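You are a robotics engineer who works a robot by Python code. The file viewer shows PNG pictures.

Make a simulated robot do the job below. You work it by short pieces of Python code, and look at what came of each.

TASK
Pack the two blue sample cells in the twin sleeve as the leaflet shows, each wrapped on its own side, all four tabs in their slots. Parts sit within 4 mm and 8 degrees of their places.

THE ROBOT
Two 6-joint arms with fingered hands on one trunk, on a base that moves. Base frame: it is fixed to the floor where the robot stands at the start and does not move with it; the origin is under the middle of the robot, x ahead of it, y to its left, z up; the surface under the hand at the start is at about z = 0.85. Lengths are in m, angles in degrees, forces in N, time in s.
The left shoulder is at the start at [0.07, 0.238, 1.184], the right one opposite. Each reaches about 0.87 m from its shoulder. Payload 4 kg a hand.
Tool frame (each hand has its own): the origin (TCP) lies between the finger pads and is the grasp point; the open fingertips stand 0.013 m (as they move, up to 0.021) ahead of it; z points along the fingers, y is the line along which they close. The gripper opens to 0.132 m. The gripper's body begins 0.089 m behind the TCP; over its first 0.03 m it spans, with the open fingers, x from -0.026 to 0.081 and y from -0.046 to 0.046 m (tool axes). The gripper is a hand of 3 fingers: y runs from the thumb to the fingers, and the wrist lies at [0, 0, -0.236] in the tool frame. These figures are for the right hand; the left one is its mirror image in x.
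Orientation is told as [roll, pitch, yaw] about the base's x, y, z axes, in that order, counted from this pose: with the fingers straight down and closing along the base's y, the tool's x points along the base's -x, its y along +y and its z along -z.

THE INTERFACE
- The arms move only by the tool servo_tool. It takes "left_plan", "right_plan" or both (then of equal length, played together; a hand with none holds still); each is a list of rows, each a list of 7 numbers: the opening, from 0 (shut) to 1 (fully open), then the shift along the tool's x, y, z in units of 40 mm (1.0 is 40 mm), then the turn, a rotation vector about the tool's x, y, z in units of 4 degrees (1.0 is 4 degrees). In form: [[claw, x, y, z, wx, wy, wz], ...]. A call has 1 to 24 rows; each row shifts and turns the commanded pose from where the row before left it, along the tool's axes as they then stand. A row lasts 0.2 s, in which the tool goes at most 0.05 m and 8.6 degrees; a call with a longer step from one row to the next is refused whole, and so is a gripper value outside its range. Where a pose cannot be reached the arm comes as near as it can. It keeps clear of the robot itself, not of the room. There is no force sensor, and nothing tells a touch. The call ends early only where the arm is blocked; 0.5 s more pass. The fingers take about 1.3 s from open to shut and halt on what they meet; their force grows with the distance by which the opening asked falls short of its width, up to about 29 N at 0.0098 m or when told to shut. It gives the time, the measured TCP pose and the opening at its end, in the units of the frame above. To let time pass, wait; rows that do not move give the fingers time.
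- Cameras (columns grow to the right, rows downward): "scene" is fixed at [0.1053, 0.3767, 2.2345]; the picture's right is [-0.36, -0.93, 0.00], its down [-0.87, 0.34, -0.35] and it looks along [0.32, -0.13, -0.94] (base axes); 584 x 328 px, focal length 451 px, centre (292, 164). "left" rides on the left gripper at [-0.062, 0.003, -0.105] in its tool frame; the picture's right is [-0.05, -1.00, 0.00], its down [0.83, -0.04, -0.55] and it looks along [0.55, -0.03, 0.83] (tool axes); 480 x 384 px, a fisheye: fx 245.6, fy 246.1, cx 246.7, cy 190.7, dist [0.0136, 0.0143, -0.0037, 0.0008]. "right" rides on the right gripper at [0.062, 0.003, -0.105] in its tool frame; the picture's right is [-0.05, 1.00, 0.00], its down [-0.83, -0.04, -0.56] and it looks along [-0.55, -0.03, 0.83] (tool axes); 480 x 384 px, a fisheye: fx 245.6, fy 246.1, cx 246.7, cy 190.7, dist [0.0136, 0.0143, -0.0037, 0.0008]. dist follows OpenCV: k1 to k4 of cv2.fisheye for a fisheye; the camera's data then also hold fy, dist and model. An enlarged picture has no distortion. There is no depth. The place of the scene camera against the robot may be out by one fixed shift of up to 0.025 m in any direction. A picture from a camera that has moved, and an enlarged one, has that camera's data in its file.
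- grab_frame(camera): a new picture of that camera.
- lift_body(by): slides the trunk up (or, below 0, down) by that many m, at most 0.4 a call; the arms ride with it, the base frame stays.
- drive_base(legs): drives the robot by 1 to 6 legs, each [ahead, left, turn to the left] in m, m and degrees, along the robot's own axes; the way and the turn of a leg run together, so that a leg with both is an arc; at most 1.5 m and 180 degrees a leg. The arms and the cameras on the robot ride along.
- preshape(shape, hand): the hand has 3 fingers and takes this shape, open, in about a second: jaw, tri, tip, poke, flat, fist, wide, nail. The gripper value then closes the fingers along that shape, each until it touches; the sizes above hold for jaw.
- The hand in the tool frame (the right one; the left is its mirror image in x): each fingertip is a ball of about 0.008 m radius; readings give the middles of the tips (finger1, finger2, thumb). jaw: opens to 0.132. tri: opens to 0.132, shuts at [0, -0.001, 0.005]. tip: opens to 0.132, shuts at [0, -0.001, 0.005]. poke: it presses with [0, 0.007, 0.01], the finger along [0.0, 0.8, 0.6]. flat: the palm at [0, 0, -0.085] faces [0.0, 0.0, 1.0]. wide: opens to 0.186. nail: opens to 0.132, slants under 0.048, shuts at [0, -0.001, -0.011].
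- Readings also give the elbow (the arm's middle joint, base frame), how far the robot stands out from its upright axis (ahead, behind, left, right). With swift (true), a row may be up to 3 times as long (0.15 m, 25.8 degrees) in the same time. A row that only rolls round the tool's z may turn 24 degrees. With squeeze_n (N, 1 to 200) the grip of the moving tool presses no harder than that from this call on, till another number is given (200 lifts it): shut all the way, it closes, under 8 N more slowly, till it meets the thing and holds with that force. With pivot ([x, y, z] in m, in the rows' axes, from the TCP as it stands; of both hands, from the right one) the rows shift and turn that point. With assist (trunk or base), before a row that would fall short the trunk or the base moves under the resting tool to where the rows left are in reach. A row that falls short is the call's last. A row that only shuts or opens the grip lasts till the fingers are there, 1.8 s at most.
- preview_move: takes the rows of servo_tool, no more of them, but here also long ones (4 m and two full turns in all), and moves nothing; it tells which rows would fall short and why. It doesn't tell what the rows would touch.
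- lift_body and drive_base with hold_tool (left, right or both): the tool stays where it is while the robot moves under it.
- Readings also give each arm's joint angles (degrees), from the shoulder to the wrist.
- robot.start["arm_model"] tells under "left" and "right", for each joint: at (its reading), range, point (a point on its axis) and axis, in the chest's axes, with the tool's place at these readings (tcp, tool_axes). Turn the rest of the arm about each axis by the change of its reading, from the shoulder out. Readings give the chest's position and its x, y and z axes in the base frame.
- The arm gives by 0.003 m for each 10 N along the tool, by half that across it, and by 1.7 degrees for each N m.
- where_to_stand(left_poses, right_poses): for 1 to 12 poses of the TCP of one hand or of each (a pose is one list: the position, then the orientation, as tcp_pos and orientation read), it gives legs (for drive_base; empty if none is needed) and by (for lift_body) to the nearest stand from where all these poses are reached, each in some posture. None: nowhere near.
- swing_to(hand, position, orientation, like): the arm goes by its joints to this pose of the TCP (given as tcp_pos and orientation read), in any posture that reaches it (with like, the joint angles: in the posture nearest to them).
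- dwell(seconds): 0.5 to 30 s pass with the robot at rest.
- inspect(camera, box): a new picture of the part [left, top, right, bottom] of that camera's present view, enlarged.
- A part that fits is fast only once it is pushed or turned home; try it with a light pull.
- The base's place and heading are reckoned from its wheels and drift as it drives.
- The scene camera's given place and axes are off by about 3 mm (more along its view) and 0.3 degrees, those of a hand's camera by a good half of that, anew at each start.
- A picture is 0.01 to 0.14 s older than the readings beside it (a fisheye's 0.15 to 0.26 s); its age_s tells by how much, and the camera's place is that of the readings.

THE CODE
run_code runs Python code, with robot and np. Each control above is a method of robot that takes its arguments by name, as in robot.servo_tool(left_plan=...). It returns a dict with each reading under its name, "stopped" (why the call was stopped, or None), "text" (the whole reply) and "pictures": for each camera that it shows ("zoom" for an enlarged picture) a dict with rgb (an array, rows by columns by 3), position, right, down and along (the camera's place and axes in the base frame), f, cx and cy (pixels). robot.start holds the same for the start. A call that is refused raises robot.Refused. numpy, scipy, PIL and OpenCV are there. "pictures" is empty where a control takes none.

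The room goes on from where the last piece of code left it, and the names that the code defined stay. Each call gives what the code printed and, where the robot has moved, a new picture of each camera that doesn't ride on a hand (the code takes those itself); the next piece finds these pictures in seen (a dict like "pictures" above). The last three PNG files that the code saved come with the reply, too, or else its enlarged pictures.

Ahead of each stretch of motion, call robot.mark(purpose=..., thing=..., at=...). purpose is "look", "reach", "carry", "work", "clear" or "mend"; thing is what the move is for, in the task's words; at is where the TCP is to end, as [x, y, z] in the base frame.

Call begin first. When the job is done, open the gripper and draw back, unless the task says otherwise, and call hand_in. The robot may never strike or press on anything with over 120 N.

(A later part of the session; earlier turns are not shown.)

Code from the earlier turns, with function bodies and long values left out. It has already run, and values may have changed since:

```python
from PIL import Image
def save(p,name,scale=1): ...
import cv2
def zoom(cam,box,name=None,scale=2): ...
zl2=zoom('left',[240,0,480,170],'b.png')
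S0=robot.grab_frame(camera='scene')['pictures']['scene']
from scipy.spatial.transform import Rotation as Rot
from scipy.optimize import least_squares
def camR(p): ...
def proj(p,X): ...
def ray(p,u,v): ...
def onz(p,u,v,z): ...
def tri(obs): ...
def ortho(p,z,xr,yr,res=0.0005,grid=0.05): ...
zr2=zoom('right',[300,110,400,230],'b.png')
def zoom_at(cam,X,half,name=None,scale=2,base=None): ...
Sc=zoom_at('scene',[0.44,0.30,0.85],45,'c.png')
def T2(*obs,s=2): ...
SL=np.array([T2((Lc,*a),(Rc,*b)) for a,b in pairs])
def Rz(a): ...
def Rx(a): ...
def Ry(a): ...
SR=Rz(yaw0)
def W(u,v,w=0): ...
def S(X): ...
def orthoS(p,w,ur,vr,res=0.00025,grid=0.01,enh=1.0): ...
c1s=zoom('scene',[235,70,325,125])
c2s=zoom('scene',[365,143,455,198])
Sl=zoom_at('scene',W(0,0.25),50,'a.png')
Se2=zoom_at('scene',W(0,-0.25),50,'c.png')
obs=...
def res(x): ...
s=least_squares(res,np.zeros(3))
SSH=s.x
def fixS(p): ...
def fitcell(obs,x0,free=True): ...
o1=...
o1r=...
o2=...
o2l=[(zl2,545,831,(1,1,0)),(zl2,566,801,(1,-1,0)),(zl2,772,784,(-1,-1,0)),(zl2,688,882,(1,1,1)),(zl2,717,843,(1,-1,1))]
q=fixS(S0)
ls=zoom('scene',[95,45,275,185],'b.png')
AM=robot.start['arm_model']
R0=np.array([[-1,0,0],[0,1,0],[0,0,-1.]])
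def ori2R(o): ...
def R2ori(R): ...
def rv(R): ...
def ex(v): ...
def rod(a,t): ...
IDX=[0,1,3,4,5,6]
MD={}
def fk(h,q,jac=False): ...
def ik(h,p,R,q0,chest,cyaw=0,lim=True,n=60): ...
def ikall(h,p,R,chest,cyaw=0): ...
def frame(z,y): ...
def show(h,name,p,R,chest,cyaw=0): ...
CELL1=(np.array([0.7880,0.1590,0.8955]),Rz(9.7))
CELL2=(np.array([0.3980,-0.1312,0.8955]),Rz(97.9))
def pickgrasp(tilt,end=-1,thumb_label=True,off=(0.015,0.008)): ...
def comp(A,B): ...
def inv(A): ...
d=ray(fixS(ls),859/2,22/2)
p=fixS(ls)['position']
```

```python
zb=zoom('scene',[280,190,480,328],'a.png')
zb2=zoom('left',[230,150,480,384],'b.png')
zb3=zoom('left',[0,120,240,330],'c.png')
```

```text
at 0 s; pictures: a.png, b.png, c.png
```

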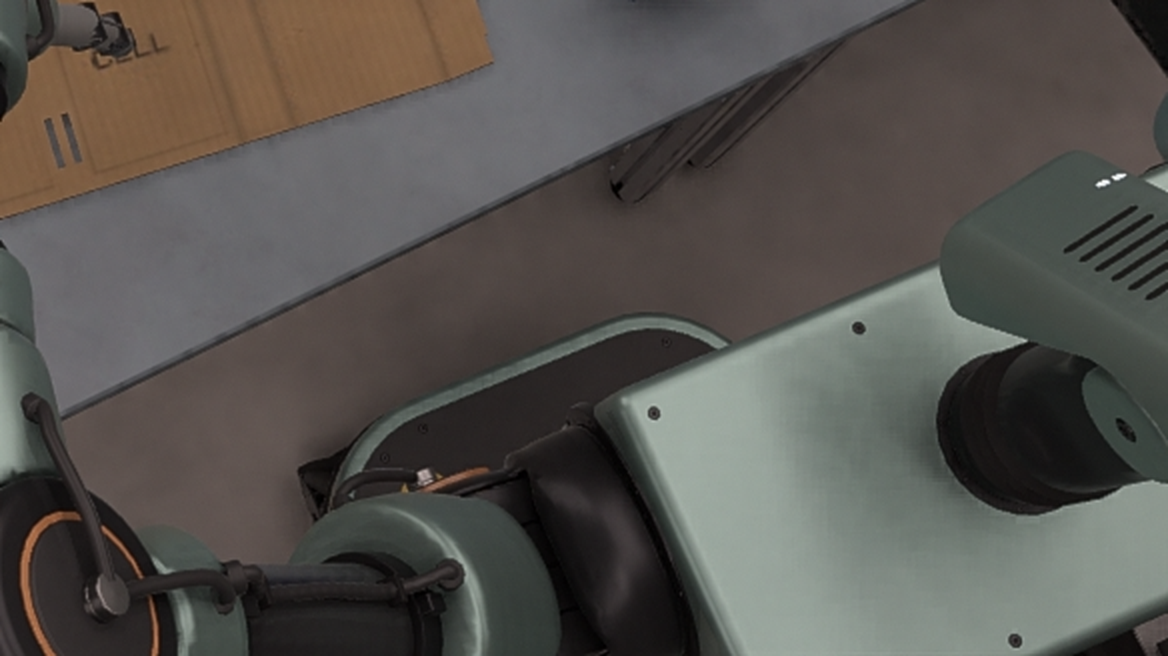

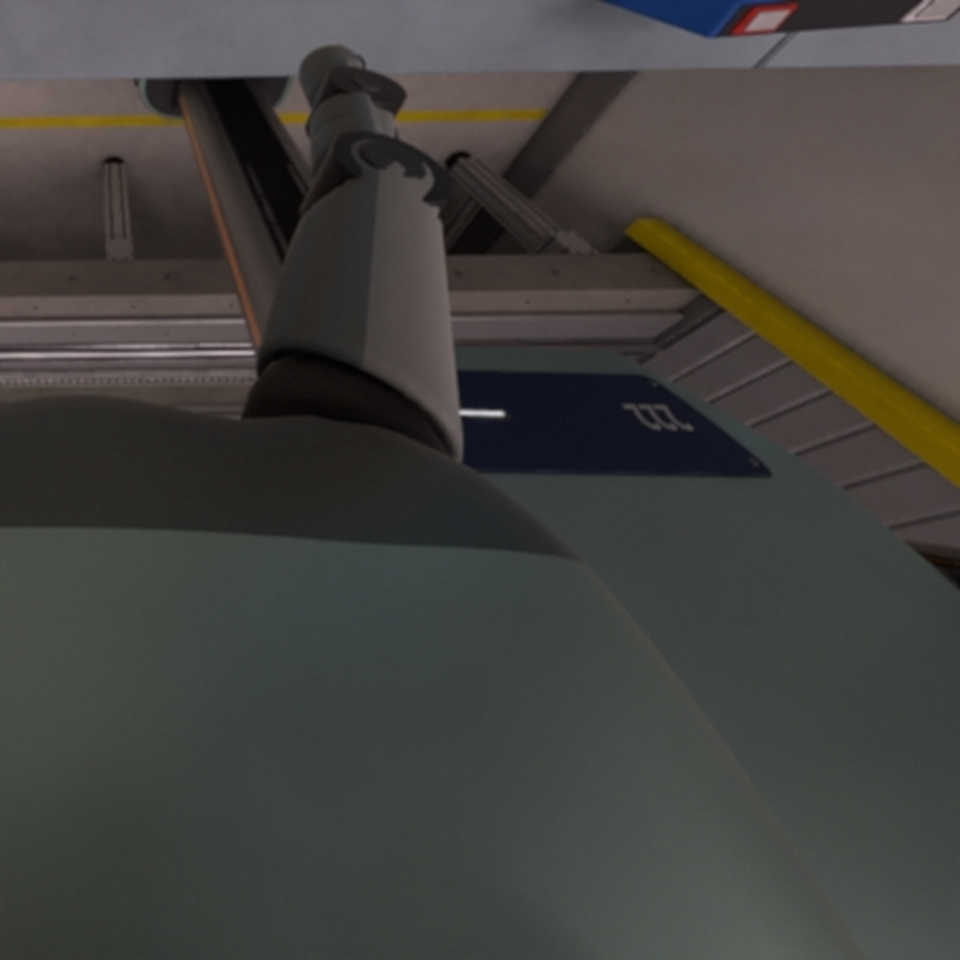

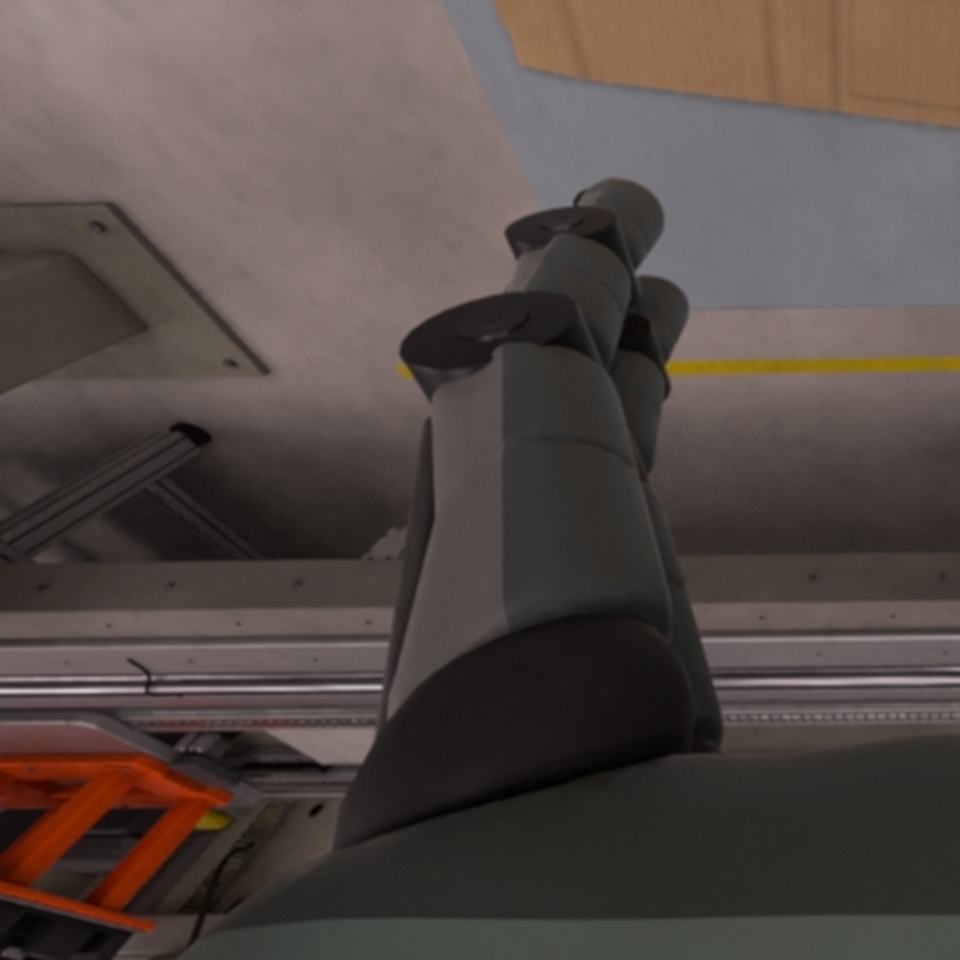

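```python
def margin(h,q):
    rg=MD[h]['rng'].copy(); rg[2,0]=12; return np.minimum(q-rg[:,0],rg[:,1]-q).min()
qR0=np.array([20,-5,70,0,-50,97.]); qL0=np.array([10,-5,80,0,-90,88.])
G=pickgrasp(52,-1,True)
def mg(h,P,q0,ch,cy=0):
    q,e=ik(h,P[0],P[1],q0,ch,cy,lim=False); return (round(margin(h,q)) if e<1e-3 else -99),q
for cy in (0,8):
  for bx in (0.04,0.08,0.11):
    for by in (0.14,0.17,0.20):
      row=[]
      for z in (1.36,1.40,1.44):
        ch=np.array([bx,by,z])
        row.append([mg('right',comp(CELL1,G),qR0,ch,cy)[0],mg('right',comp(CELL2,G),[7,34,67,82,-98,-22],ch,cy)[0],mg('left',(W(0,-0.059,0.02),ori2R([0,0,-4])),qL0,ch,cy)[0],mg('left',(W(0,-0.059,0.08),ori2R([0,0,-4])),qL0,ch,cy)[0],mg('left',(W(0,0.059,0.08),ori2R([0,0,-4])),qL0,ch,cy)[0]])
      print(cy,bx,by,row)
```

```text
0 0.04 0.14 [[0, 22, 1, -3, -3], [2, 21, 3, -1, 4], [-99, 22, 5, 2, 11]]
0 0.04 0.17 [[3, 21, -5, -9, -3], [4, 20, -2, -6, 4], [-99, 20, 1, -3, 12]]
0 0.04 0.2 [[5, 19, -10, -15, -1], [7, 18, -6, -11, 5], [-99, 19, -3, -8, 12]]
0 0.08 0.14 [[-3, 28, -3, -9, -4], [-1, 26, 0, -5, 3], [2, 25, 3, -2, 11]]
0 0.08 0.17 [[0, 27, -10, -17, -4], [2, 25, -6, -12, 4], [4, 24, -2, -8, 11]]
0 0.08 0.2 [[3, 26, -15, -24, -2], [5, 23, -11, -18, 5], [6, 22, -6, -13, 11]]
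0 0.11 0.14 [[-5, 34, -7, -14, -5], [-3, 30, -3, -9, 3], [0, 28, 1, -5, 11]]
0 0.11 0.17 [[-2, 33, -14, -24, -4], [0, 29, -9, -17, 4], [2, 27, -4, -11, 11]]
0 0.11 0.2 [[1, 32, -21, -32, -1], [3, 28, -14, -24, 5], [5, 25, -9, -17, 10]]
8 0.04 0.14 [[6, 38, -8, -13, 0], [8, 34, -5, -10, 7], [9, 31, -2, -6, 13]]
8 0.04 0.17 [[9, 37, -13, -18, 1], [10, 32, -9, -14, 7], [12, 30, -6, -11, 8]]
8 0.04 0.2 [[12, 35, -17, -23, -1], [13, 30, -13, -19, 1], [14, 27, -9, -15, 3]]
8 0.08 0.14 [[4, 32, -12, -19, -2], [5, 39, -8, -15, 5], [7, 37, -4, -10, 12]]
8 0.08 0.17 [[7, 31, -18, -26, 0], [8, 39, -13, -20, 5], [10, 35, -9, -15, 7]]
8 0.08 0.2 [[10, 31, -23, -32, -4], [11, 37, -17, -26, -1], [13, 32, -12, -20, 1]]
8 0.11 0.14 [[1, 22, -16, -26, -2], [3, 32, -11, -19, 5], [5, 38, -7, -13, 12]]
8 0.11 0.17 [[5, 19, -23, -34, 1], [6, 31, -16, -26, 4], [8, 38, -11, -19, 6]]
8 0.11 0.2 [[8, 18, -28, -43, -7], [10, 31, -21, -32, -4], [11, 37, -15, -25, -1]]
at 0 s; pictures: none, as the robot has not moved
```

```python
G=pickgrasp(52,-1,True,(0.012,0.005))
def recv(thumb_on_terminals=True):
    return np.array([0,0.007,0]),frame([0,-1,0],[0,0,-1. if thumb_on_terminals else 1])
ch=np.array([0.0035,0.0006,1.433])
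PLR=(W(0,-0.059,0.01325),SR@Rx(90)); PLL=(W(0,0.059,0.01325),SR@Rz(180)@Rx(90))
print(R2ori(comp(PLR,recv())[1]),R2ori(comp(PLL,recv(False))[1]))
print(mg('right',comp(CELL2,G),[7,34,67,82,-98,-22],ch))
print(mg('left',comp(PLR,recv()),qL0,ch))
for pos in ([0.44,0.08,1.0],[0.44,0.12,1.0],[0.44,0.10,0.97]):
  for yw in (20,35,50):
    for ro in (60,75,90):
        H=(np.array(pos),Rz(yw)@Rx(ro))
        a,qa=mg('right',comp(H,G),[0,0,70,84,-60,60],ch); b,qb=mg('left',comp(H,recv()),qL0,ch)
        print(pos,yw,ro,a,np.round(qa),b,np.round(qb))
```

```text
[-0.      0.     -4.1724] [ 0.      0.     -4.1724]
(22, array([  3.2059,  12.3957,  77.6928,  63.3052, -92.8464, -13.3225]))
(22, array([  8.6815,   4.2547,  84.0903,   4.2755, -92.9404,  85.3915]))
[0.44, 0.08, 1.0] 20 60 -4 [-22. -27. 103.  49. -58.  64.] 12 [  -1.  -11.  113.   18. -102.  114.]
[0.44, 0.08, 1.0] 20 75 2 [-19. -21.  95.  67. -58.  68.] -1 [   3.  -24.  110.  -10. -108.  107.]
[0.44, 0.08, 1.0] 20 90 6 [-16. -17.  86.  85. -59.  68.] -11 [   7.  -34.  103.  -35. -107.  103.]
[0.44, 0.08, 1.0] 35 60 5 [-11. -18.  97.  55. -71.  67.] 6 [ -6. -17. 118.   9. -96. 123.]
[0.44, 0.08, 1.0] 35 75 9 [ -8. -14.  88.  70. -71.  71.] -5 [   0.  -28.  113.  -16. -104.  118.]
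[0.44, 0.08, 1.0] 35 90 12 [ -6. -11.  79.  84. -71.  73.] -11 [   7.  -34.  103.  -35. -107.  118.]
[0.44, 0.08, 1.0] 50 60 10 [ -0. -13.  87.  59. -83.  65.] -3 [-12. -26. 121.  -3. -88. 130.]
[0.44, 0.08, 1.0] 50 75 13 [  3. -10.  77.  72. -83.  69.] -9 [ -3. -32. 114. -22. -99. 129.]
[0.44, 0.08, 1.0] 50 90 15 [  6.  -8.  66.  83. -85.  73.] -11 [   7.  -34.  103.  -35. -107.  133.]
[0.44, 0.12, 1.0] 20 60 -11 [-22. -34.  99.  45. -57.  60.] 14 [  -1.   -1.  114.   28. -101.  118.]
[0.44, 0.12, 1.0] 20 75 -4 [-19. -27.  92.  63. -57.  64.] 4 [   4.  -15.  112.   -0. -111.  110.]
[0.44, 0.12, 1.0] 20 90 0 [-15. -23.  83.  81. -58.  65.] -3 [   7.  -26.  106.  -28. -111.  103.]
[0.44, 0.12, 1.0] 35 60 -2 [-11. -25.  94.  49. -70.  64.] 18 [ -6.  -5. 119.  20. -96. 129.]
[0.44, 0.12, 1.0] 35 75 3 [ -8. -20.  86.  65. -69.  69.] 5 [   1.  -18.  115.   -5. -107.  122.]
[0.44, 0.12, 1.0] 35 90 6 [ -5. -17.  76.  79. -70.  71.] -3 [   7.  -26.  106.  -28. -111.  118.]
[0.44, 0.12, 1.0] 50 60 4 [ -0. -19.  85.  54. -81.  63.] 10 [-10. -13. 123.   8. -90. 137.]
[0.44, 0.12, 1.0] 50 75 8 [  4. -15.  75.  67. -81.  68.] 1 [  -1.  -22.  116.  -12. -103.  133.]
[0.44, 0.12, 1.0] 50 90 10 [  7. -13.  63.  79. -82.  71.] -3 [   7.  -26.  106.  -28. -111.  133.]
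[0.44, 0.1, 0.97] 20 60 -4 [-20. -27.  95.  52. -54.  59.] 18 [ -2.  -5. 110.  23. -96. 114.]
[0.44, 0.1, 0.97] 20 75 2 [-17. -21.  87.  70. -55.  61.] 5 [   2.  -18.  108.   -4. -105.  109.]
[0.44, 0.1, 0.97] 20 90 5 [-13. -18.  77.  88. -57.  60.] -5 [   6.  -28.  101.  -29. -105.  105.]
[0.44, 0.1, 0.97] 35 60 4 [-10. -19.  89.  55. -67.  62.] 13 [ -7. -10. 115.  15. -90. 125.]
[0.44, 0.1, 0.97] 35 75 8 [ -6. -15.  80.  71. -68.  65.] 2 [  -1.  -21.  110.   -8. -101.  121.]
[0.44, 0.1, 0.97] 35 90 10 [ -3. -13.  69.  85. -70.  65.] -5 [   6.  -28.  101.  -29. -105.  120.]
[0.44, 0.1, 0.97] 50 60 8 [  1. -15.  79.  59. -79.  59.] 6 [-12. -17. 118.   5. -84. 134.]
[0.44, 0.1, 0.97] 50 75 12 [  5. -11.  68.  71. -80.  63.] -2 [ -3. -25. 112. -14. -96. 133.]
[0.44, 0.1, 0.97] 50 90 13 [ 10. -10.  55.  83. -83.  65.] -5 [   6.  -28.  101.  -29. -105.  135.]
at 0 s; pictures: none, as the robot has not moved
```

```python
from scipy.interpolate import CubicSpline, PchipInterpolator
ST={'r':robot.start}; CMD={}; OPEN={'left':1.0,'right':1.0}
def meas(h,r=None):
    r=r or ST['r']; return np.array(r[h+'_tcp_pos'],float),ori2R(r[h+'_orientation'])
def joints(h): return np.array(ST['r'][h+'_joint angles'],float)[IDX]
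def chest():
    r=ST['r']; A=np.array(r['chest axes']); return np.array(r['chest position'],float),np.degrees(np.arctan2(A[0][1],A[0][0]))
def sync(*hs):
    for h in hs or ('left','right'): CMD[h]=meas(h)
def upd(r,hs=('left','right'),quiet=False):
    ST['r']=r
    if quiet: return r
    print('t',r['clock'],'stopped:',r['stopped'],'chest',r['chest position'])
    for h in hs:
        p,R=meas(h); e=(p-CMD[h][0])*1000 if h in CMD else 0
        print(' ',h,p,r[h+'_orientation'],'w',r[h+'_grip_width'],'err mm',np.round(e,1),'deg',np.round(np.degrees(rv(R@CMD[h][1].T)),1),'q',np.round(joints(h)))
    return r
sync()
def ease(n,a=0.3):
    t=(np.arange(400)+.5)/400; v=np.minimum(1,np.minimum(t,1-t)/a); v=np.sin(v*np.pi/2)**2+0.05; s=np.r_[0,np.cumsum(v)]; s/=s[-1]
    return np.interp(np.arange(1,n+1)/n,np.linspace(0,1,401),s)
def lerp(A,B,s): return A[0]+(B[0]-A[0])*s, A[1]@ex(rv(A[1].T@B[1])*s)
def dense(ways,blend=0.02,rscale=0.3):
    # polyline through poses, corners rounded
    P=[]
    for A,B in zip(ways[:-1],ways[1:]):
        L=max(np.linalg.norm(B[0]-A[0]),rscale*np.linalg.norm(rv(A[1].T@B[1]))); n=max(1,int(L/0.001))
        P+=[lerp(A,B,i/n) for i in range(n)]
    P.append(ways[-1]); k=int(blend/0.001)
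    if k<1 or len(ways)<3: return P
    pp=np.array([p for p,R in P]); qq=Rot.from_matrix(np.array([R for p,R in P])).as_quat()
    for i in range(1,len(qq)):
        if qq[i]@qq[i-1]<0: qq[i]*=-1
    out=[]
    for i in range(len(P)):
        m=min(k,i,len(P)-1-i); out.append((pp[i-m:i+m+1].mean(0),Rot.from_quat(qq[i-m:i+m+1].mean(0)).as_matrix()))
    return out
def steplen(A,B,vmax,wmax):
    w=np.degrees(rv(A[1].T@B[1])); return max(np.linalg.norm(B[0]-A[0])/vmax,np.linalg.norm(w)/wmax)
def timed(P,n=None,vmax=0.04,wmax=7.5,a=0.25):
    c=np.r_[0,np.cumsum([steplen(A,B,vmax,wmax)+1e-9 for A,B in zip(P[:-1],P[1:])])]
    if n is None: n=max(2,int(np.ceil(c[-1]/(1-a*0.93))))
    out=[]
    for s in ease(n,a)*c[-1]:
        i=min(np.searchsorted(c,s,'right')-1,len(P)-2); out.append(lerp(P[i],P[i+1],min(1,(s-c[i])/(c[i+1]-c[i]))))
    return out
def path(h,ways,n=None,blend=0.02,**k): return timed(dense([CMD[h]]+list(ways),blend),n,**k)
def rows(A,P,op):
    out=[]; op=np.broadcast_to(op,(len(P),))
    for B,o in zip(P,op):
        out.append([float(o)]+[float(x) for x in A[1].T@(B[0]-A[0])/0.04]+[float(x) for x in np.degrees(rv(A[1].T@B[1]))/4]); A=B
    return out
def check(h,P,q=None,ch=None,cy=None):
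    q=joints(h) if q is None else np.array(q,float)
    if ch is None: ch,cy=chest()
    Q=[];E=0
    for B in P:
        q,e=ik(h,B[0],B[1],q,ch,cy or 0,lim=False); Q.append(q); E=max(E,e)
    Q=np.array(Q); m=[margin(h,q) for q in Q]; i=int(np.argmin(m))
    print(h,'n',len(P),'min margin %.0f at %d'%(m[i],i),np.round(Q[i]),'end',np.round(Q[-1]),'max dq',np.round(np.abs(np.diff(Q,axis=0)).max() if len(Q)>1 else 0),'err %.4f'%E)
    return Q
def go(left=None,right=None,lo=None,ro=None,**kw):
    pl={'left':left,'right':right}; op={'left':lo,'right':ro}; n=max(len(P) for P in pl.values() if P is not None); RW={}
    for h in pl:
        if pl[h] is None: continue
        P=list(pl[h]); o=OPEN[h] if op[h] is None else op[h]; o=list(np.broadcast_to(o,(len(P),)))
        o+=[o[-1]]*(n-len(P)); P+=[P[-1]]*(n-len(P)); RW[h]=(rows(CMD[h],P,o),P,o)
    nc=int(np.ceil(n/24)); cut=np.round(np.linspace(0,n,nc+1)).astype(int)
    for a,b in zip(cut[:-1],cut[1:]):
        r=robot.servo_tool(**{h+'_plan':RW[h][0][a:b] for h in RW},**kw)
        for h in RW: CMD[h]=RW[h][1][b-1]; OPEN[h]=float(RW[h][2][b-1])
        upd(r,tuple(RW),quiet=(b<n and not r['stopped']))
        if r['stopped']: print(r['text']); break
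    return r
def back(P,d): return P[0]-P[1][:,2]*d,P[1]
def up(P,d): return P[0]+np.array([0,0,d]),P[1]
def mark(purpose,thing,P): robot.mark(purpose=purpose,thing=thing,at=[float(x) for x in P[0]])
H2=(np.array([0.50,0.10,0.99]),Rz(35)@Rx(60))
g2=comp(CELL2,G); pre2=back(g2,0.10)
qpre,_=ik('right',*pre2,[3,12,77,63,-92,-13],ch); print(qpre)
P=timed(dense([g2,up(g2,0.05),comp(H2,G)])); check('right',P,qpre,ch)
hl=comp(H2,recv()); print(mg('left',back(hl,0.09),qL0,ch),back(hl,0.09)[0],R2ori(hl[1]))
P=timed(dense([hl,up(comp(PLR,recv()),0.05),comp(PLR,recv())])); check('left',P,qL0,ch)
q0=joints('right')
for s in np.linspace(0,1,9):
    p,R=fk('right',q0+(qpre-q0)*s); print(p+ch,np.round(R2ori(R)))
```

```text
[  4.4131  25.3439  82.5262  76.4309 -97.3421  -8.6204]
right n 17 min margin 5 at 16 [  0. -18.  83.  55. -66.  67.] end [  0. -18.  83.  55. -66.  67.] max dq 7.0 err 0.0000
(9, array([   5.437 ,   -0.1195,  120.3113,   25.1645, -106.0003,  136.3303])) [0.4722 0.1397 1.074 ] [-30.   0.  35.]
left n 10 min margin 13 at 6 [   9.    4.   94.    8. -102.   91.] end [  9.   4.  84.   4. -93.  85.] max dq 7.0 err 0.0000
[ 0.6193 -0.0121  1.4316] [ 0. -0.  0.]
[ 0.6492 -0.0223  1.3612] [12.  6. -8.]
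[ 0.666  -0.0438  1.2871] [ 20.  14. -17.]
[ 0.6664 -0.0744  1.2114] [ 25.  23. -27.]
[ 0.6481 -0.1107  1.1382] [ 27.  31. -36.]
[ 0.6107 -0.1481  1.0726] [ 25.  38. -47.]
[ 0.5563 -0.1817  1.0194] [ 20.  44. -58.]
[ 0.4882 -0.207   0.982 ] [ 12.  49. -70.]
[ 0.4105 -0.2211  0.9621] [  0.  52. -82.]
at 0 s; pictures: none, as the robot has not moved
```

```python
H2=(np.array([0.50,0.09,0.985]),Rz(38)@Rx(62)); hl=comp(H2,recv()); preL=back(hl,0.10)
print(mg('right',comp(H2,G),[0,-18,83,55,-66,67],ch),mg('left',preL,qL0,ch))
mark('reach','near blue sample cell',pre2)
r=upd(robot.lift_body(by=0.25)); sync()
c,cy=chest(); q0=joints('right'); qpre,_=ik('right',*pre2,qpre,c,cy)
Pj=[]
for s in np.linspace(0,1,40):
    p,R=fk('right',q0+(qpre-q0)*s); Pj.append((Rz(cy)@p+c,Rz(cy)@R))
d0=CMD['right'][0]-Pj[0][0]; print('fk offset',d0)
Pj=[(p+d0*(1-s),R) for (p,R),s in zip(Pj,np.linspace(0,1,40))]; Pj[0]=CMD['right']
P=timed(Pj,vmax=0.045,wmax=8); check('right',P)
op=np.interp(np.arange(len(P)),[0,len(P)*0.4,len(P)-1],[1,1,0.58])
pv=robot.preview_move(right_plan=rows(CMD['right'],P,op)); print(pv['text'])
PP=P;OPP=op
```

```text
(9, array([  2.9848, -14.323 ,  79.1307,  60.2927, -68.6733,  65.7502])) (6, array([   5.6936,   -6.3502,  121.7747,   16.5063, -109.1737,  135.6867]))
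t 3.4 stopped: None chest [0.0051, 0.0016, 1.4347]
  left [0.4106 0.3629 1.3334] [-0.2, 0.1, 0.0] w 0.132 err mm [ -0.8   1.9 250.3] deg [0. 0. 0.] q [ -5. 143. 117. -42.  64. -73.]
  right [ 0.6237 -0.0098  1.4273] [-0.1, 0.2, 0.0] w 0.1318 err mm [  1.    1.3 248.3] deg [ 0.   0.1 -0. ] q [ 110.  -21.    5.    8. -114.  -67.]
fk offset [ 0.0024  0.0013 -0.0056]
right n 20 min margin -73 at 19 [ 80.  22. -61.  52. -66. -73.] end [ 80.  22. -61.  52. -66. -73.] max dq 8.0 err 0.0009
right hand would fall short: row 6, 8, 9, 10, 11, 12, 13, 14, 15, 16, 17, 18, 20 (row 6: joint 3 at its end (1 is at the shoulder); short by 0.02 m and 4.0 degrees; another posture of the arm reaches the last pose; with assist the robot looks for a place from which the rows are in reach)
right fingertips at the last pose, as now bent (base frame): [[0.48, -0.201, 0.969], [0.482, -0.215, 0.95], [0.334, -0.229, 0.96]]
at 3 s; pictures: scene
```

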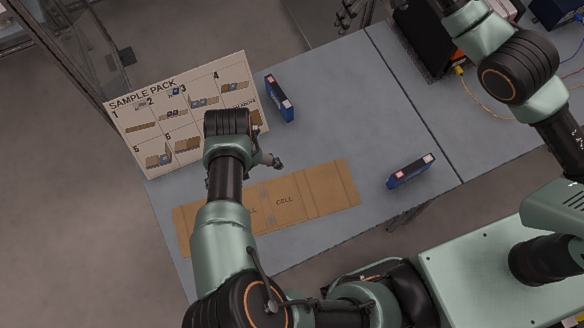

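```python
def q7(q): return [float(q[0]),float(q[1]),0.0]+[float(x) for x in q[2:]]
def swing(h,P,like):
    c,cy=chest(); q,e=ik(h,P[0],P[1],like,c,cy); print('aim q',np.round(q),e)
    r=robot.swing_to(hand=h,position=[float(x) for x in P[0]],orientation=[float(x) for x in R2ori(P[1])],like=q7(q)); CMD[h]=P; upd(r,(h,)); return r
pre2=back(g2,0.15)
mark('reach','near blue sample cell',pre2)
r=swing('right',pre2,[4,30,82,80,-97,-8])
pr=robot.grab_frame(camera='right')['pictures']['right']; save(pr,'a.png',2)
```

```text
aim q [  5.  32.  83.  83. -99.  -8.] 3.927323360345325e-06
t 8.9 stopped: None chest [0.0027, 0.0004, 1.4362]
  right [ 0.4177 -0.2592  0.993 ] [-0.4, 52.1, -82.6] w 0.1318 err mm [1.8 1.  0.2] deg [ 0.1  0.3 -0.2] q [  6.  32.  82.  83. -99.  -8.]
at 9 s; pictures: scene, a.png
```

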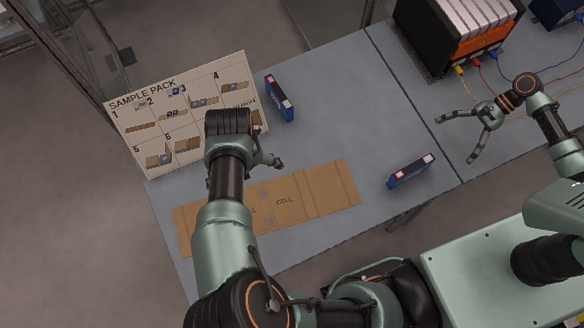

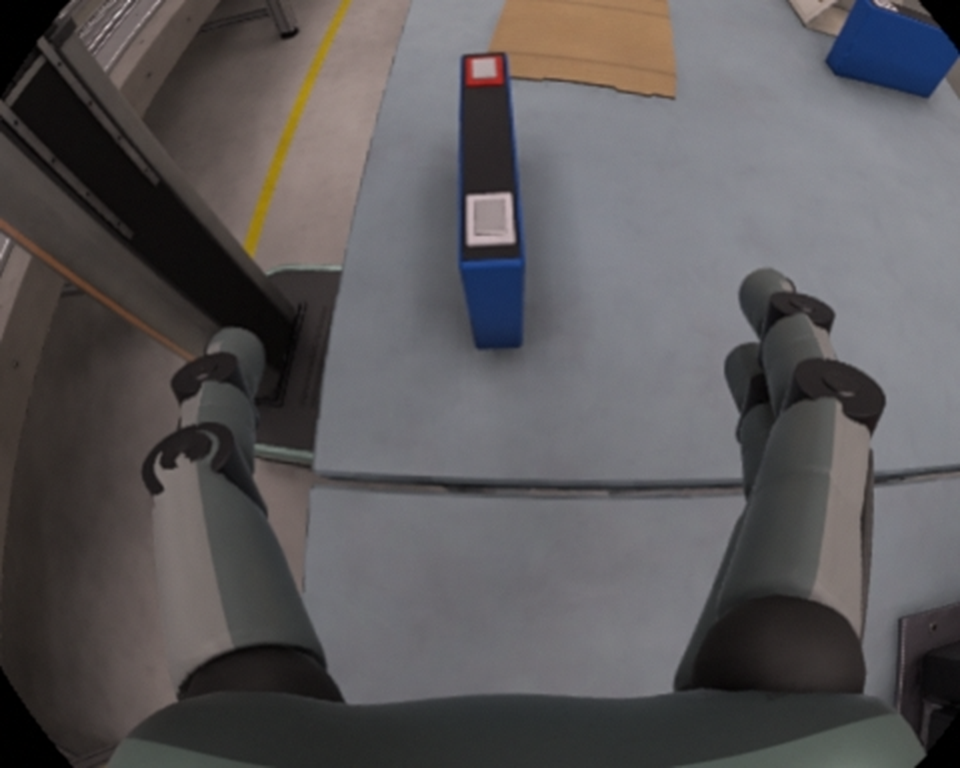

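```python
DIM=np.array([0.148,0.0265,0.091])
def draw(p,segs,scale=2,col=(255,255,0),im=None):
    if im is None: im=cv2.resize(p['rgb'],None,fx=scale,fy=scale,interpolation=cv2.INTER_CUBIC)
    for A,B in segs:
        X=np.linspace(A,B,12); 
        if ((X-p['position'])@p['along']).min()<0.003 and p.get('model')!='fisheye': continue
        uv=(proj(p,X)*scale-0.5)
        cv2.polylines(im,[np.round(uv*16).astype(np.int32)],False,col,1,cv2.LINE_AA,4)
    return im
def boxsegs(P,D=DIM):
    out=[]
    for k in range(3):
        for s1 in (-1,1):
            for s2 in (-1,1):
                a=np.roll([-1,s1,s2],k)*D/2; b=np.roll([1,s1,s2],k)*D/2; out.append((P[0]+P[1]@a,P[0]+P[1]@b))
    return out
def cam(c): return robot.grab_frame(camera=c)['pictures'][c]
z=zoom('right',[170,20,320,185]); Image.fromarray(draw(z,boxsegs(CELL2))).save('a.png')
mark('reach','near blue sample cell, to take it from the right hand',preL)
r=swing('left',preL,[6,-6,122,16,-109,136])
save(cam('left'),'b.png',2)
```

```text
aim q [   6.   -6.  121.   17. -109.  136.] 2.0460862278187283e-07
t 17.1 stopped: None chest [0.0028, -0.0005, 1.4357]
  left [0.468  0.1308 1.08  ] [-27.9, 0.0, 38.1] w 0.132 err mm [-1.1  1.2  0.5] deg [0.1 0.1 0.1] q [   5.   -6.  122.   16. -109.  136.]
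at 17 s; pictures: scene, a.png, b.png
```

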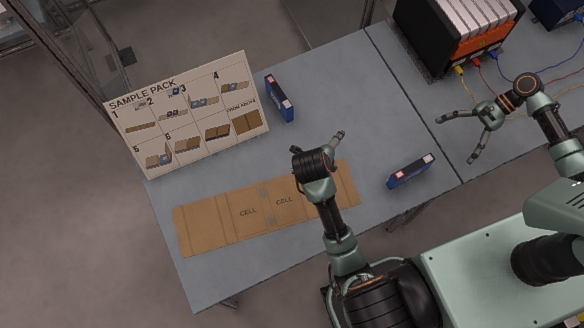

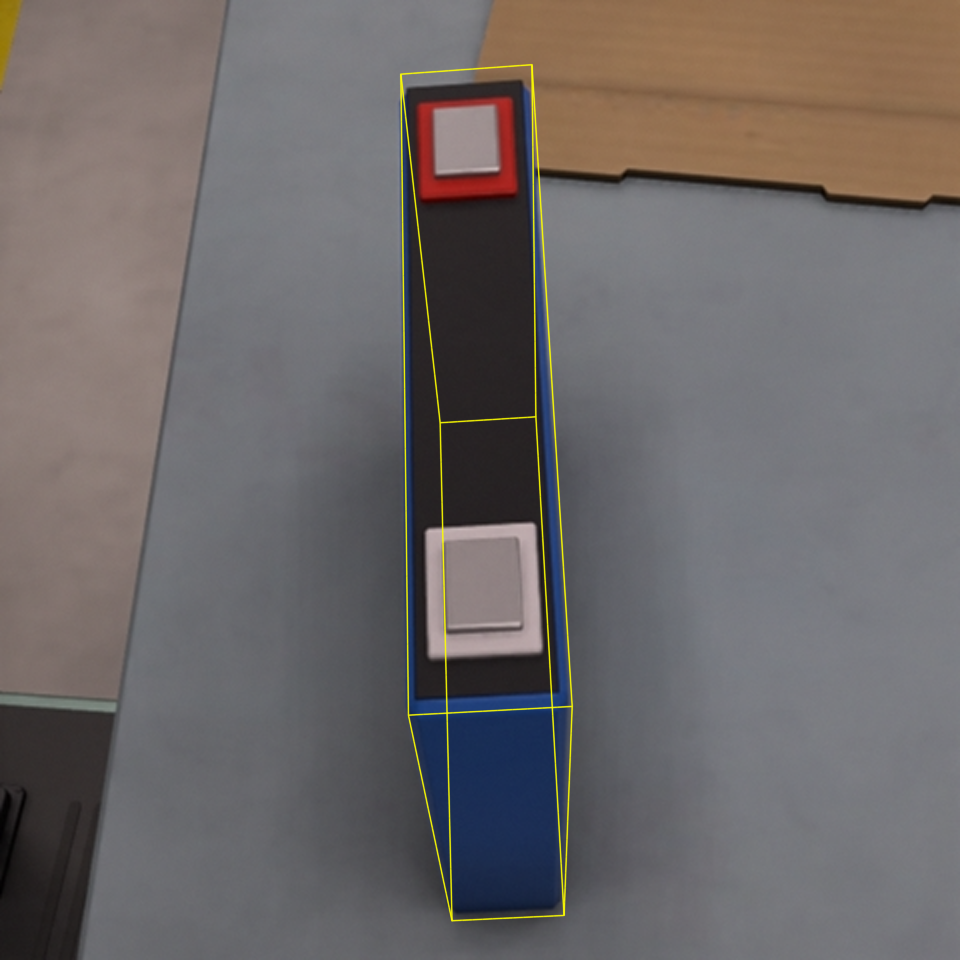

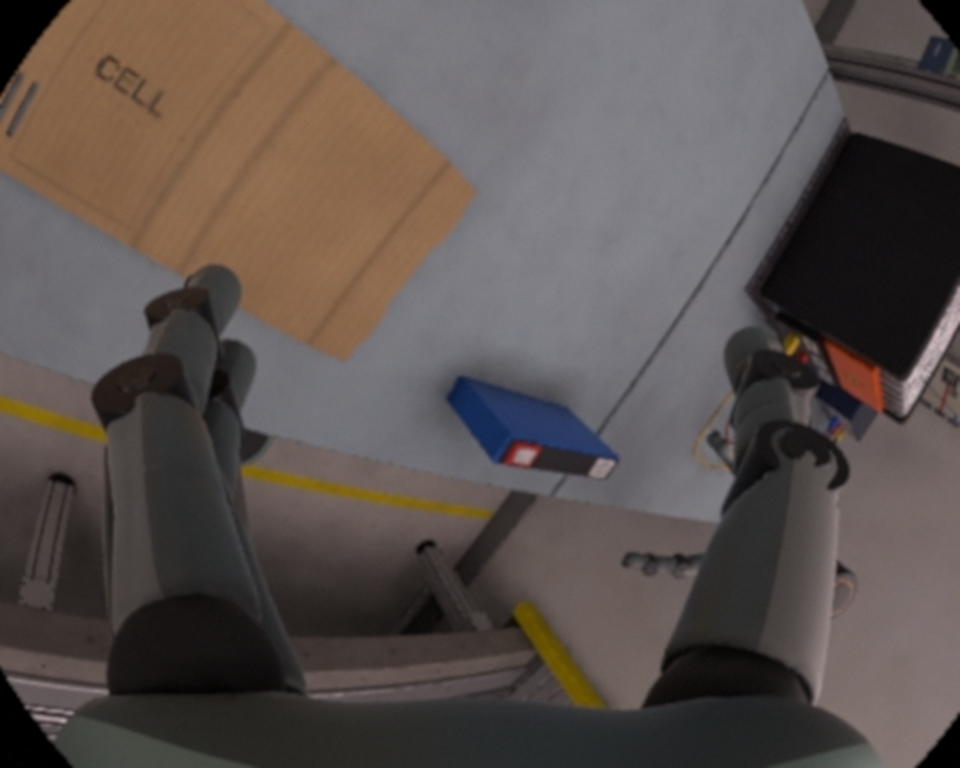

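```python
zs_h=zoom('scene',[425,85,515,175],'a.png')
mark('reach','near blue sample cell',g2)
P=path('right',[g2],n=7)
r=go(right=P,ro=np.linspace(0.85,0.36,7))
r=go(right=[g2],ro=0.0)
print(r['right_fingertips'])
z=cam('right'); Image.fromarray(draw(z,boxsegs(CELL2))).save('b.png')
```

```text
t 19.0 stopped: None chest [0.0026, 0.0, 1.4357]
  right [ 0.4006 -0.1437  0.899 ] [0.0, 52.1, -82.1] w 0.0523 err mm [ 1.  -0.6 -1.5] deg [0.1 0.  0. ] q [  3.  12.  78.  64. -93. -14.]
t 20.7 stopped: None chest [0.0023, -0.0013, 1.4353]
  right [ 0.3998 -0.1432  0.8988] [0.0, 52.0, -82.2] w 0.0219 err mm [ 0.2 -0.1 -1.7] deg [-0.  -0.  -0.1] q [  3.  12.  78.  64. -93. -14.]
[[0.0118, 0.0188, 0.0045], [-0.0122, 0.0176, 0.0053], [0.0005, -0.0205, 0.0045]]
at 21 s; pictures: scene, a.png, b.png
```

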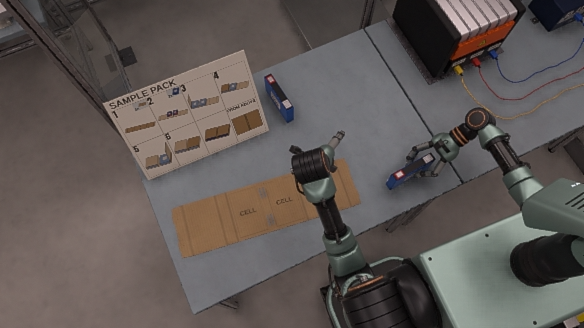

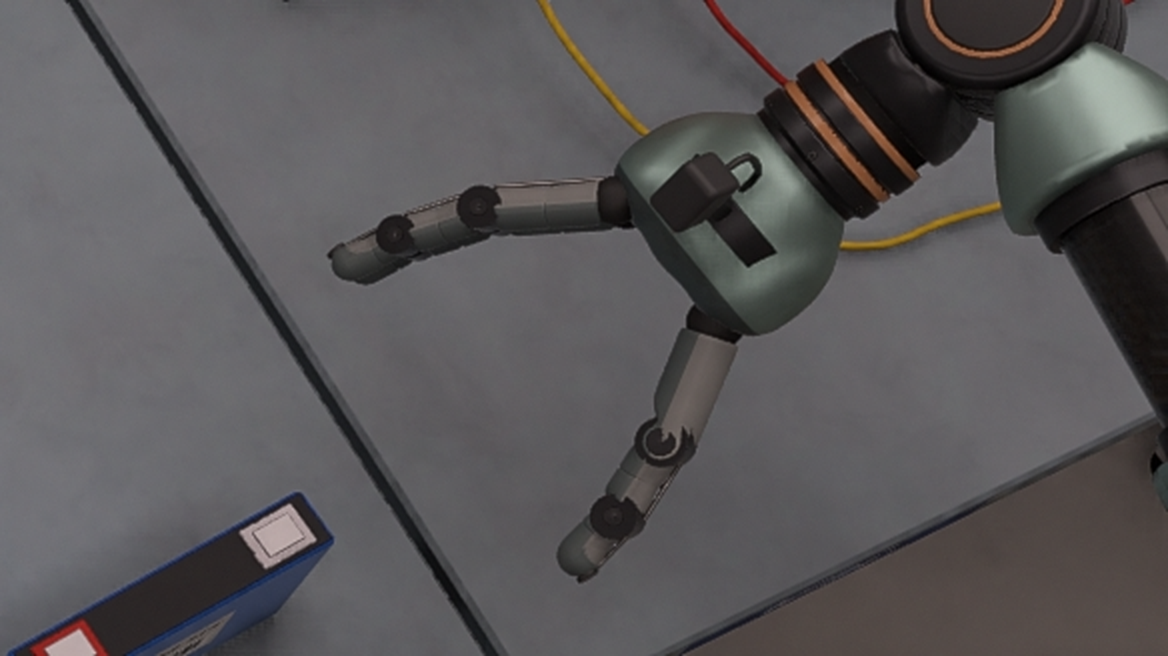

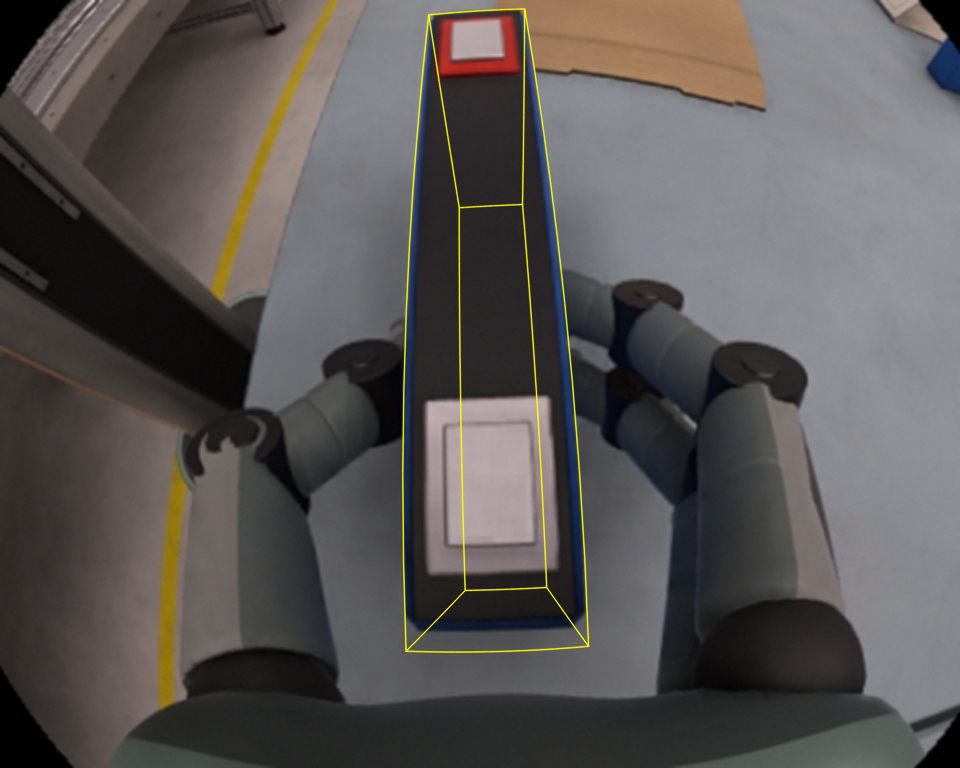

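```python
Gm=comp(inv(CELL2),meas('right'))
tgt=comp(H2,G)
P=path('right',[up(g2,0.05),tgt],blend=0.035,vmax=0.035,wmax=7); check('right',P)
mark('carry','near blue sample cell',tgt)
r=go(right=P)
print(r['right_fingertips'])
cellnow=comp(meas('right'),inv(Gm))
pl=cam('left'); pr=cam('right')
Image.fromarray(draw(pl,boxsegs(cellnow))).save('a.png'); Image.fromarray(draw(pr,boxsegs(cellnow))).save('b.png')
```

```text
right n 17 min margin 9 at 16 [  3. -14.  78.  60. -68.  65.] end [  3. -14.  78.  60. -68.  65.] max dq 7.0 err 0.0000
t 24.1 stopped: None chest [0.0036, -0.0005, 1.4353]
  right [0.4802 0.0509 0.9817] [-69.0, 29.9, 177.9] w 0.0217 err mm [-13.1 -28.2  -5.6] deg [-3.5 -7.9  7.1] q [  3. -10.  80.  63. -74.  56.]
[[0.0116, 0.0194, 0.005], [-0.0122, 0.0176, 0.0053], [0.0, -0.0198, 0.0042]]
at 24 s; pictures: scene, a.png, b.png
```

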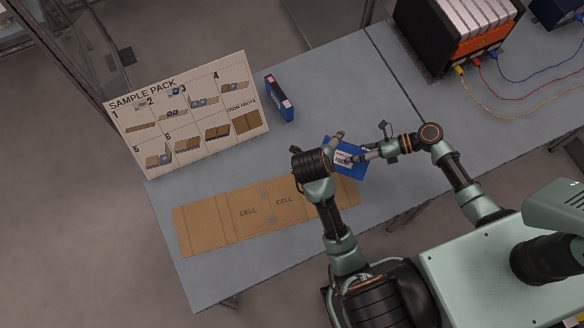

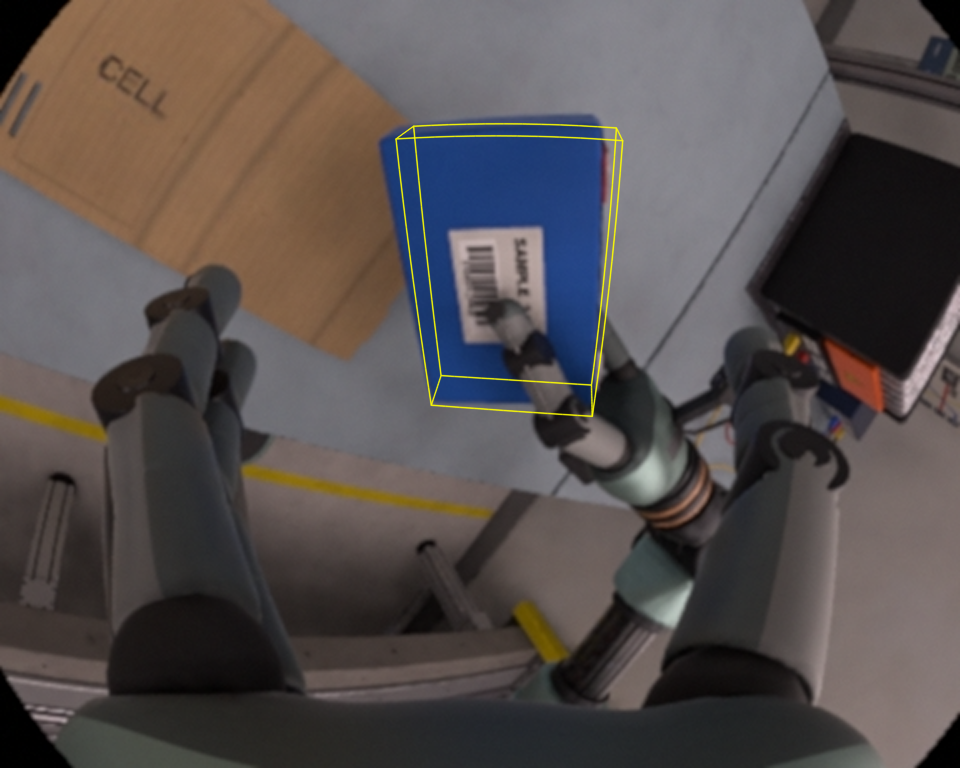

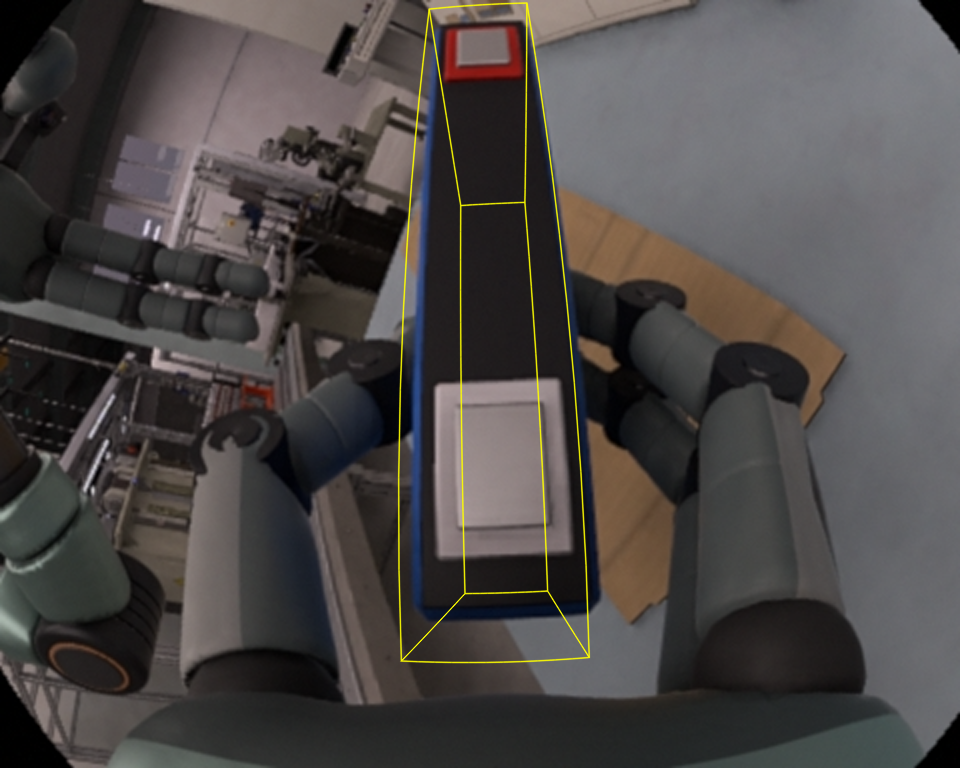

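```python
print(r['text']); print([k for k in r])
g=robot.grab_frame(camera='left'); print(g['text']); print([k for k in g])
g=robot.grab_frame(camera='right'); print(g['pictures']['right']['position'], pr['position'])
```

```text
clock: 24.1
left_tcp_pos: [0.4692, 0.1305, 1.0789]
left_orientation: [-28.1, 0.0, 38.1]
left_grip_width: 0.132
left_shape: jaw
left_fingertips: [[-0.0116, 0.0739, 0.005], [0.0112, 0.074, 0.005], [-0.0005, -0.0746, 0.0046]]
left_joint angles: [5.3, -6.4, 0.0, 122.4, 16.4, -109.1, 135.6]
left_elbow: [0.1285, 0.2035, 1.1208]
right_tcp_pos: [0.4802, 0.0509, 0.9817]
right_orientation: [-69.0, 29.9, 177.9]
right_grip_width: 0.0217
right_shape: jaw
right_fingertips: [[0.0116, 0.0194, 0.005], [-0.0122, 0.0176, 0.0053], [0.0, -0.0198, 0.0042]]
right_joint angles: [3.4, -9.9, 0.0, 79.8, 63.3, -74.1, 56.2]
right_elbow: [0.1216, -0.1813, 1.1224]
right hand out of reach, approached as far as the arm can: row 14 (row 14: the arm would meet the robot's body; short by 0.011 m and 4.0 degrees)
right joints allow a turn about the tool's z of: [110.0, -220.0]
trunk travel left (down, up): [-0.879, 0.061]
robot x, y, heading: [-0.0026, 0.0038, 0.1]
stands out: [0.536, 0.235, 0.298, 0.301]
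chest position: [0.0036, -0.0005, 1.4353]
chest axes: [[1.0, 0.0, -0.0028], [0.0, 1.0, 0.0001], [0.0028, -0.0001, 1.0]]
['stopped', 'text', 'clock', 'left_tcp_pos', 'left_orientation', 'left_grip_width', 'left_shape', 'left_fingertips', 'left_joint angles', 'left_elbow', 'right_tcp_pos', 'right_orientation', 'right_grip_width', 'right_shape', 'right_fingertips', 'right_joint angles', 'right_elbow', 'right hand out of reach, approached as far as the arm can', "right joints allow a turn about the tool's z of", 'trunk travel left (down, up)', 'robot x, y, heading', 'stands out', 'chest position', 'chest axes', 'pictures']
taken
['stopped', 'text', 'taken', 'pictures']
[ 0.513  -0.0486  1.042 ] [ 0.513  -0.0486  1.042 ]
at 24 s; pictures: none, as the robot has not moved
```

```python
sync('right')
zl=zoom('left',[165,40,335,215],'a.png')
zr=zoom('right',[170,0,330,320],'b.png')
zs=zoom('scene',[310,125,390,185],'c.png')
```

```text
at 24 s; pictures: a.png, b.png, c.png
```

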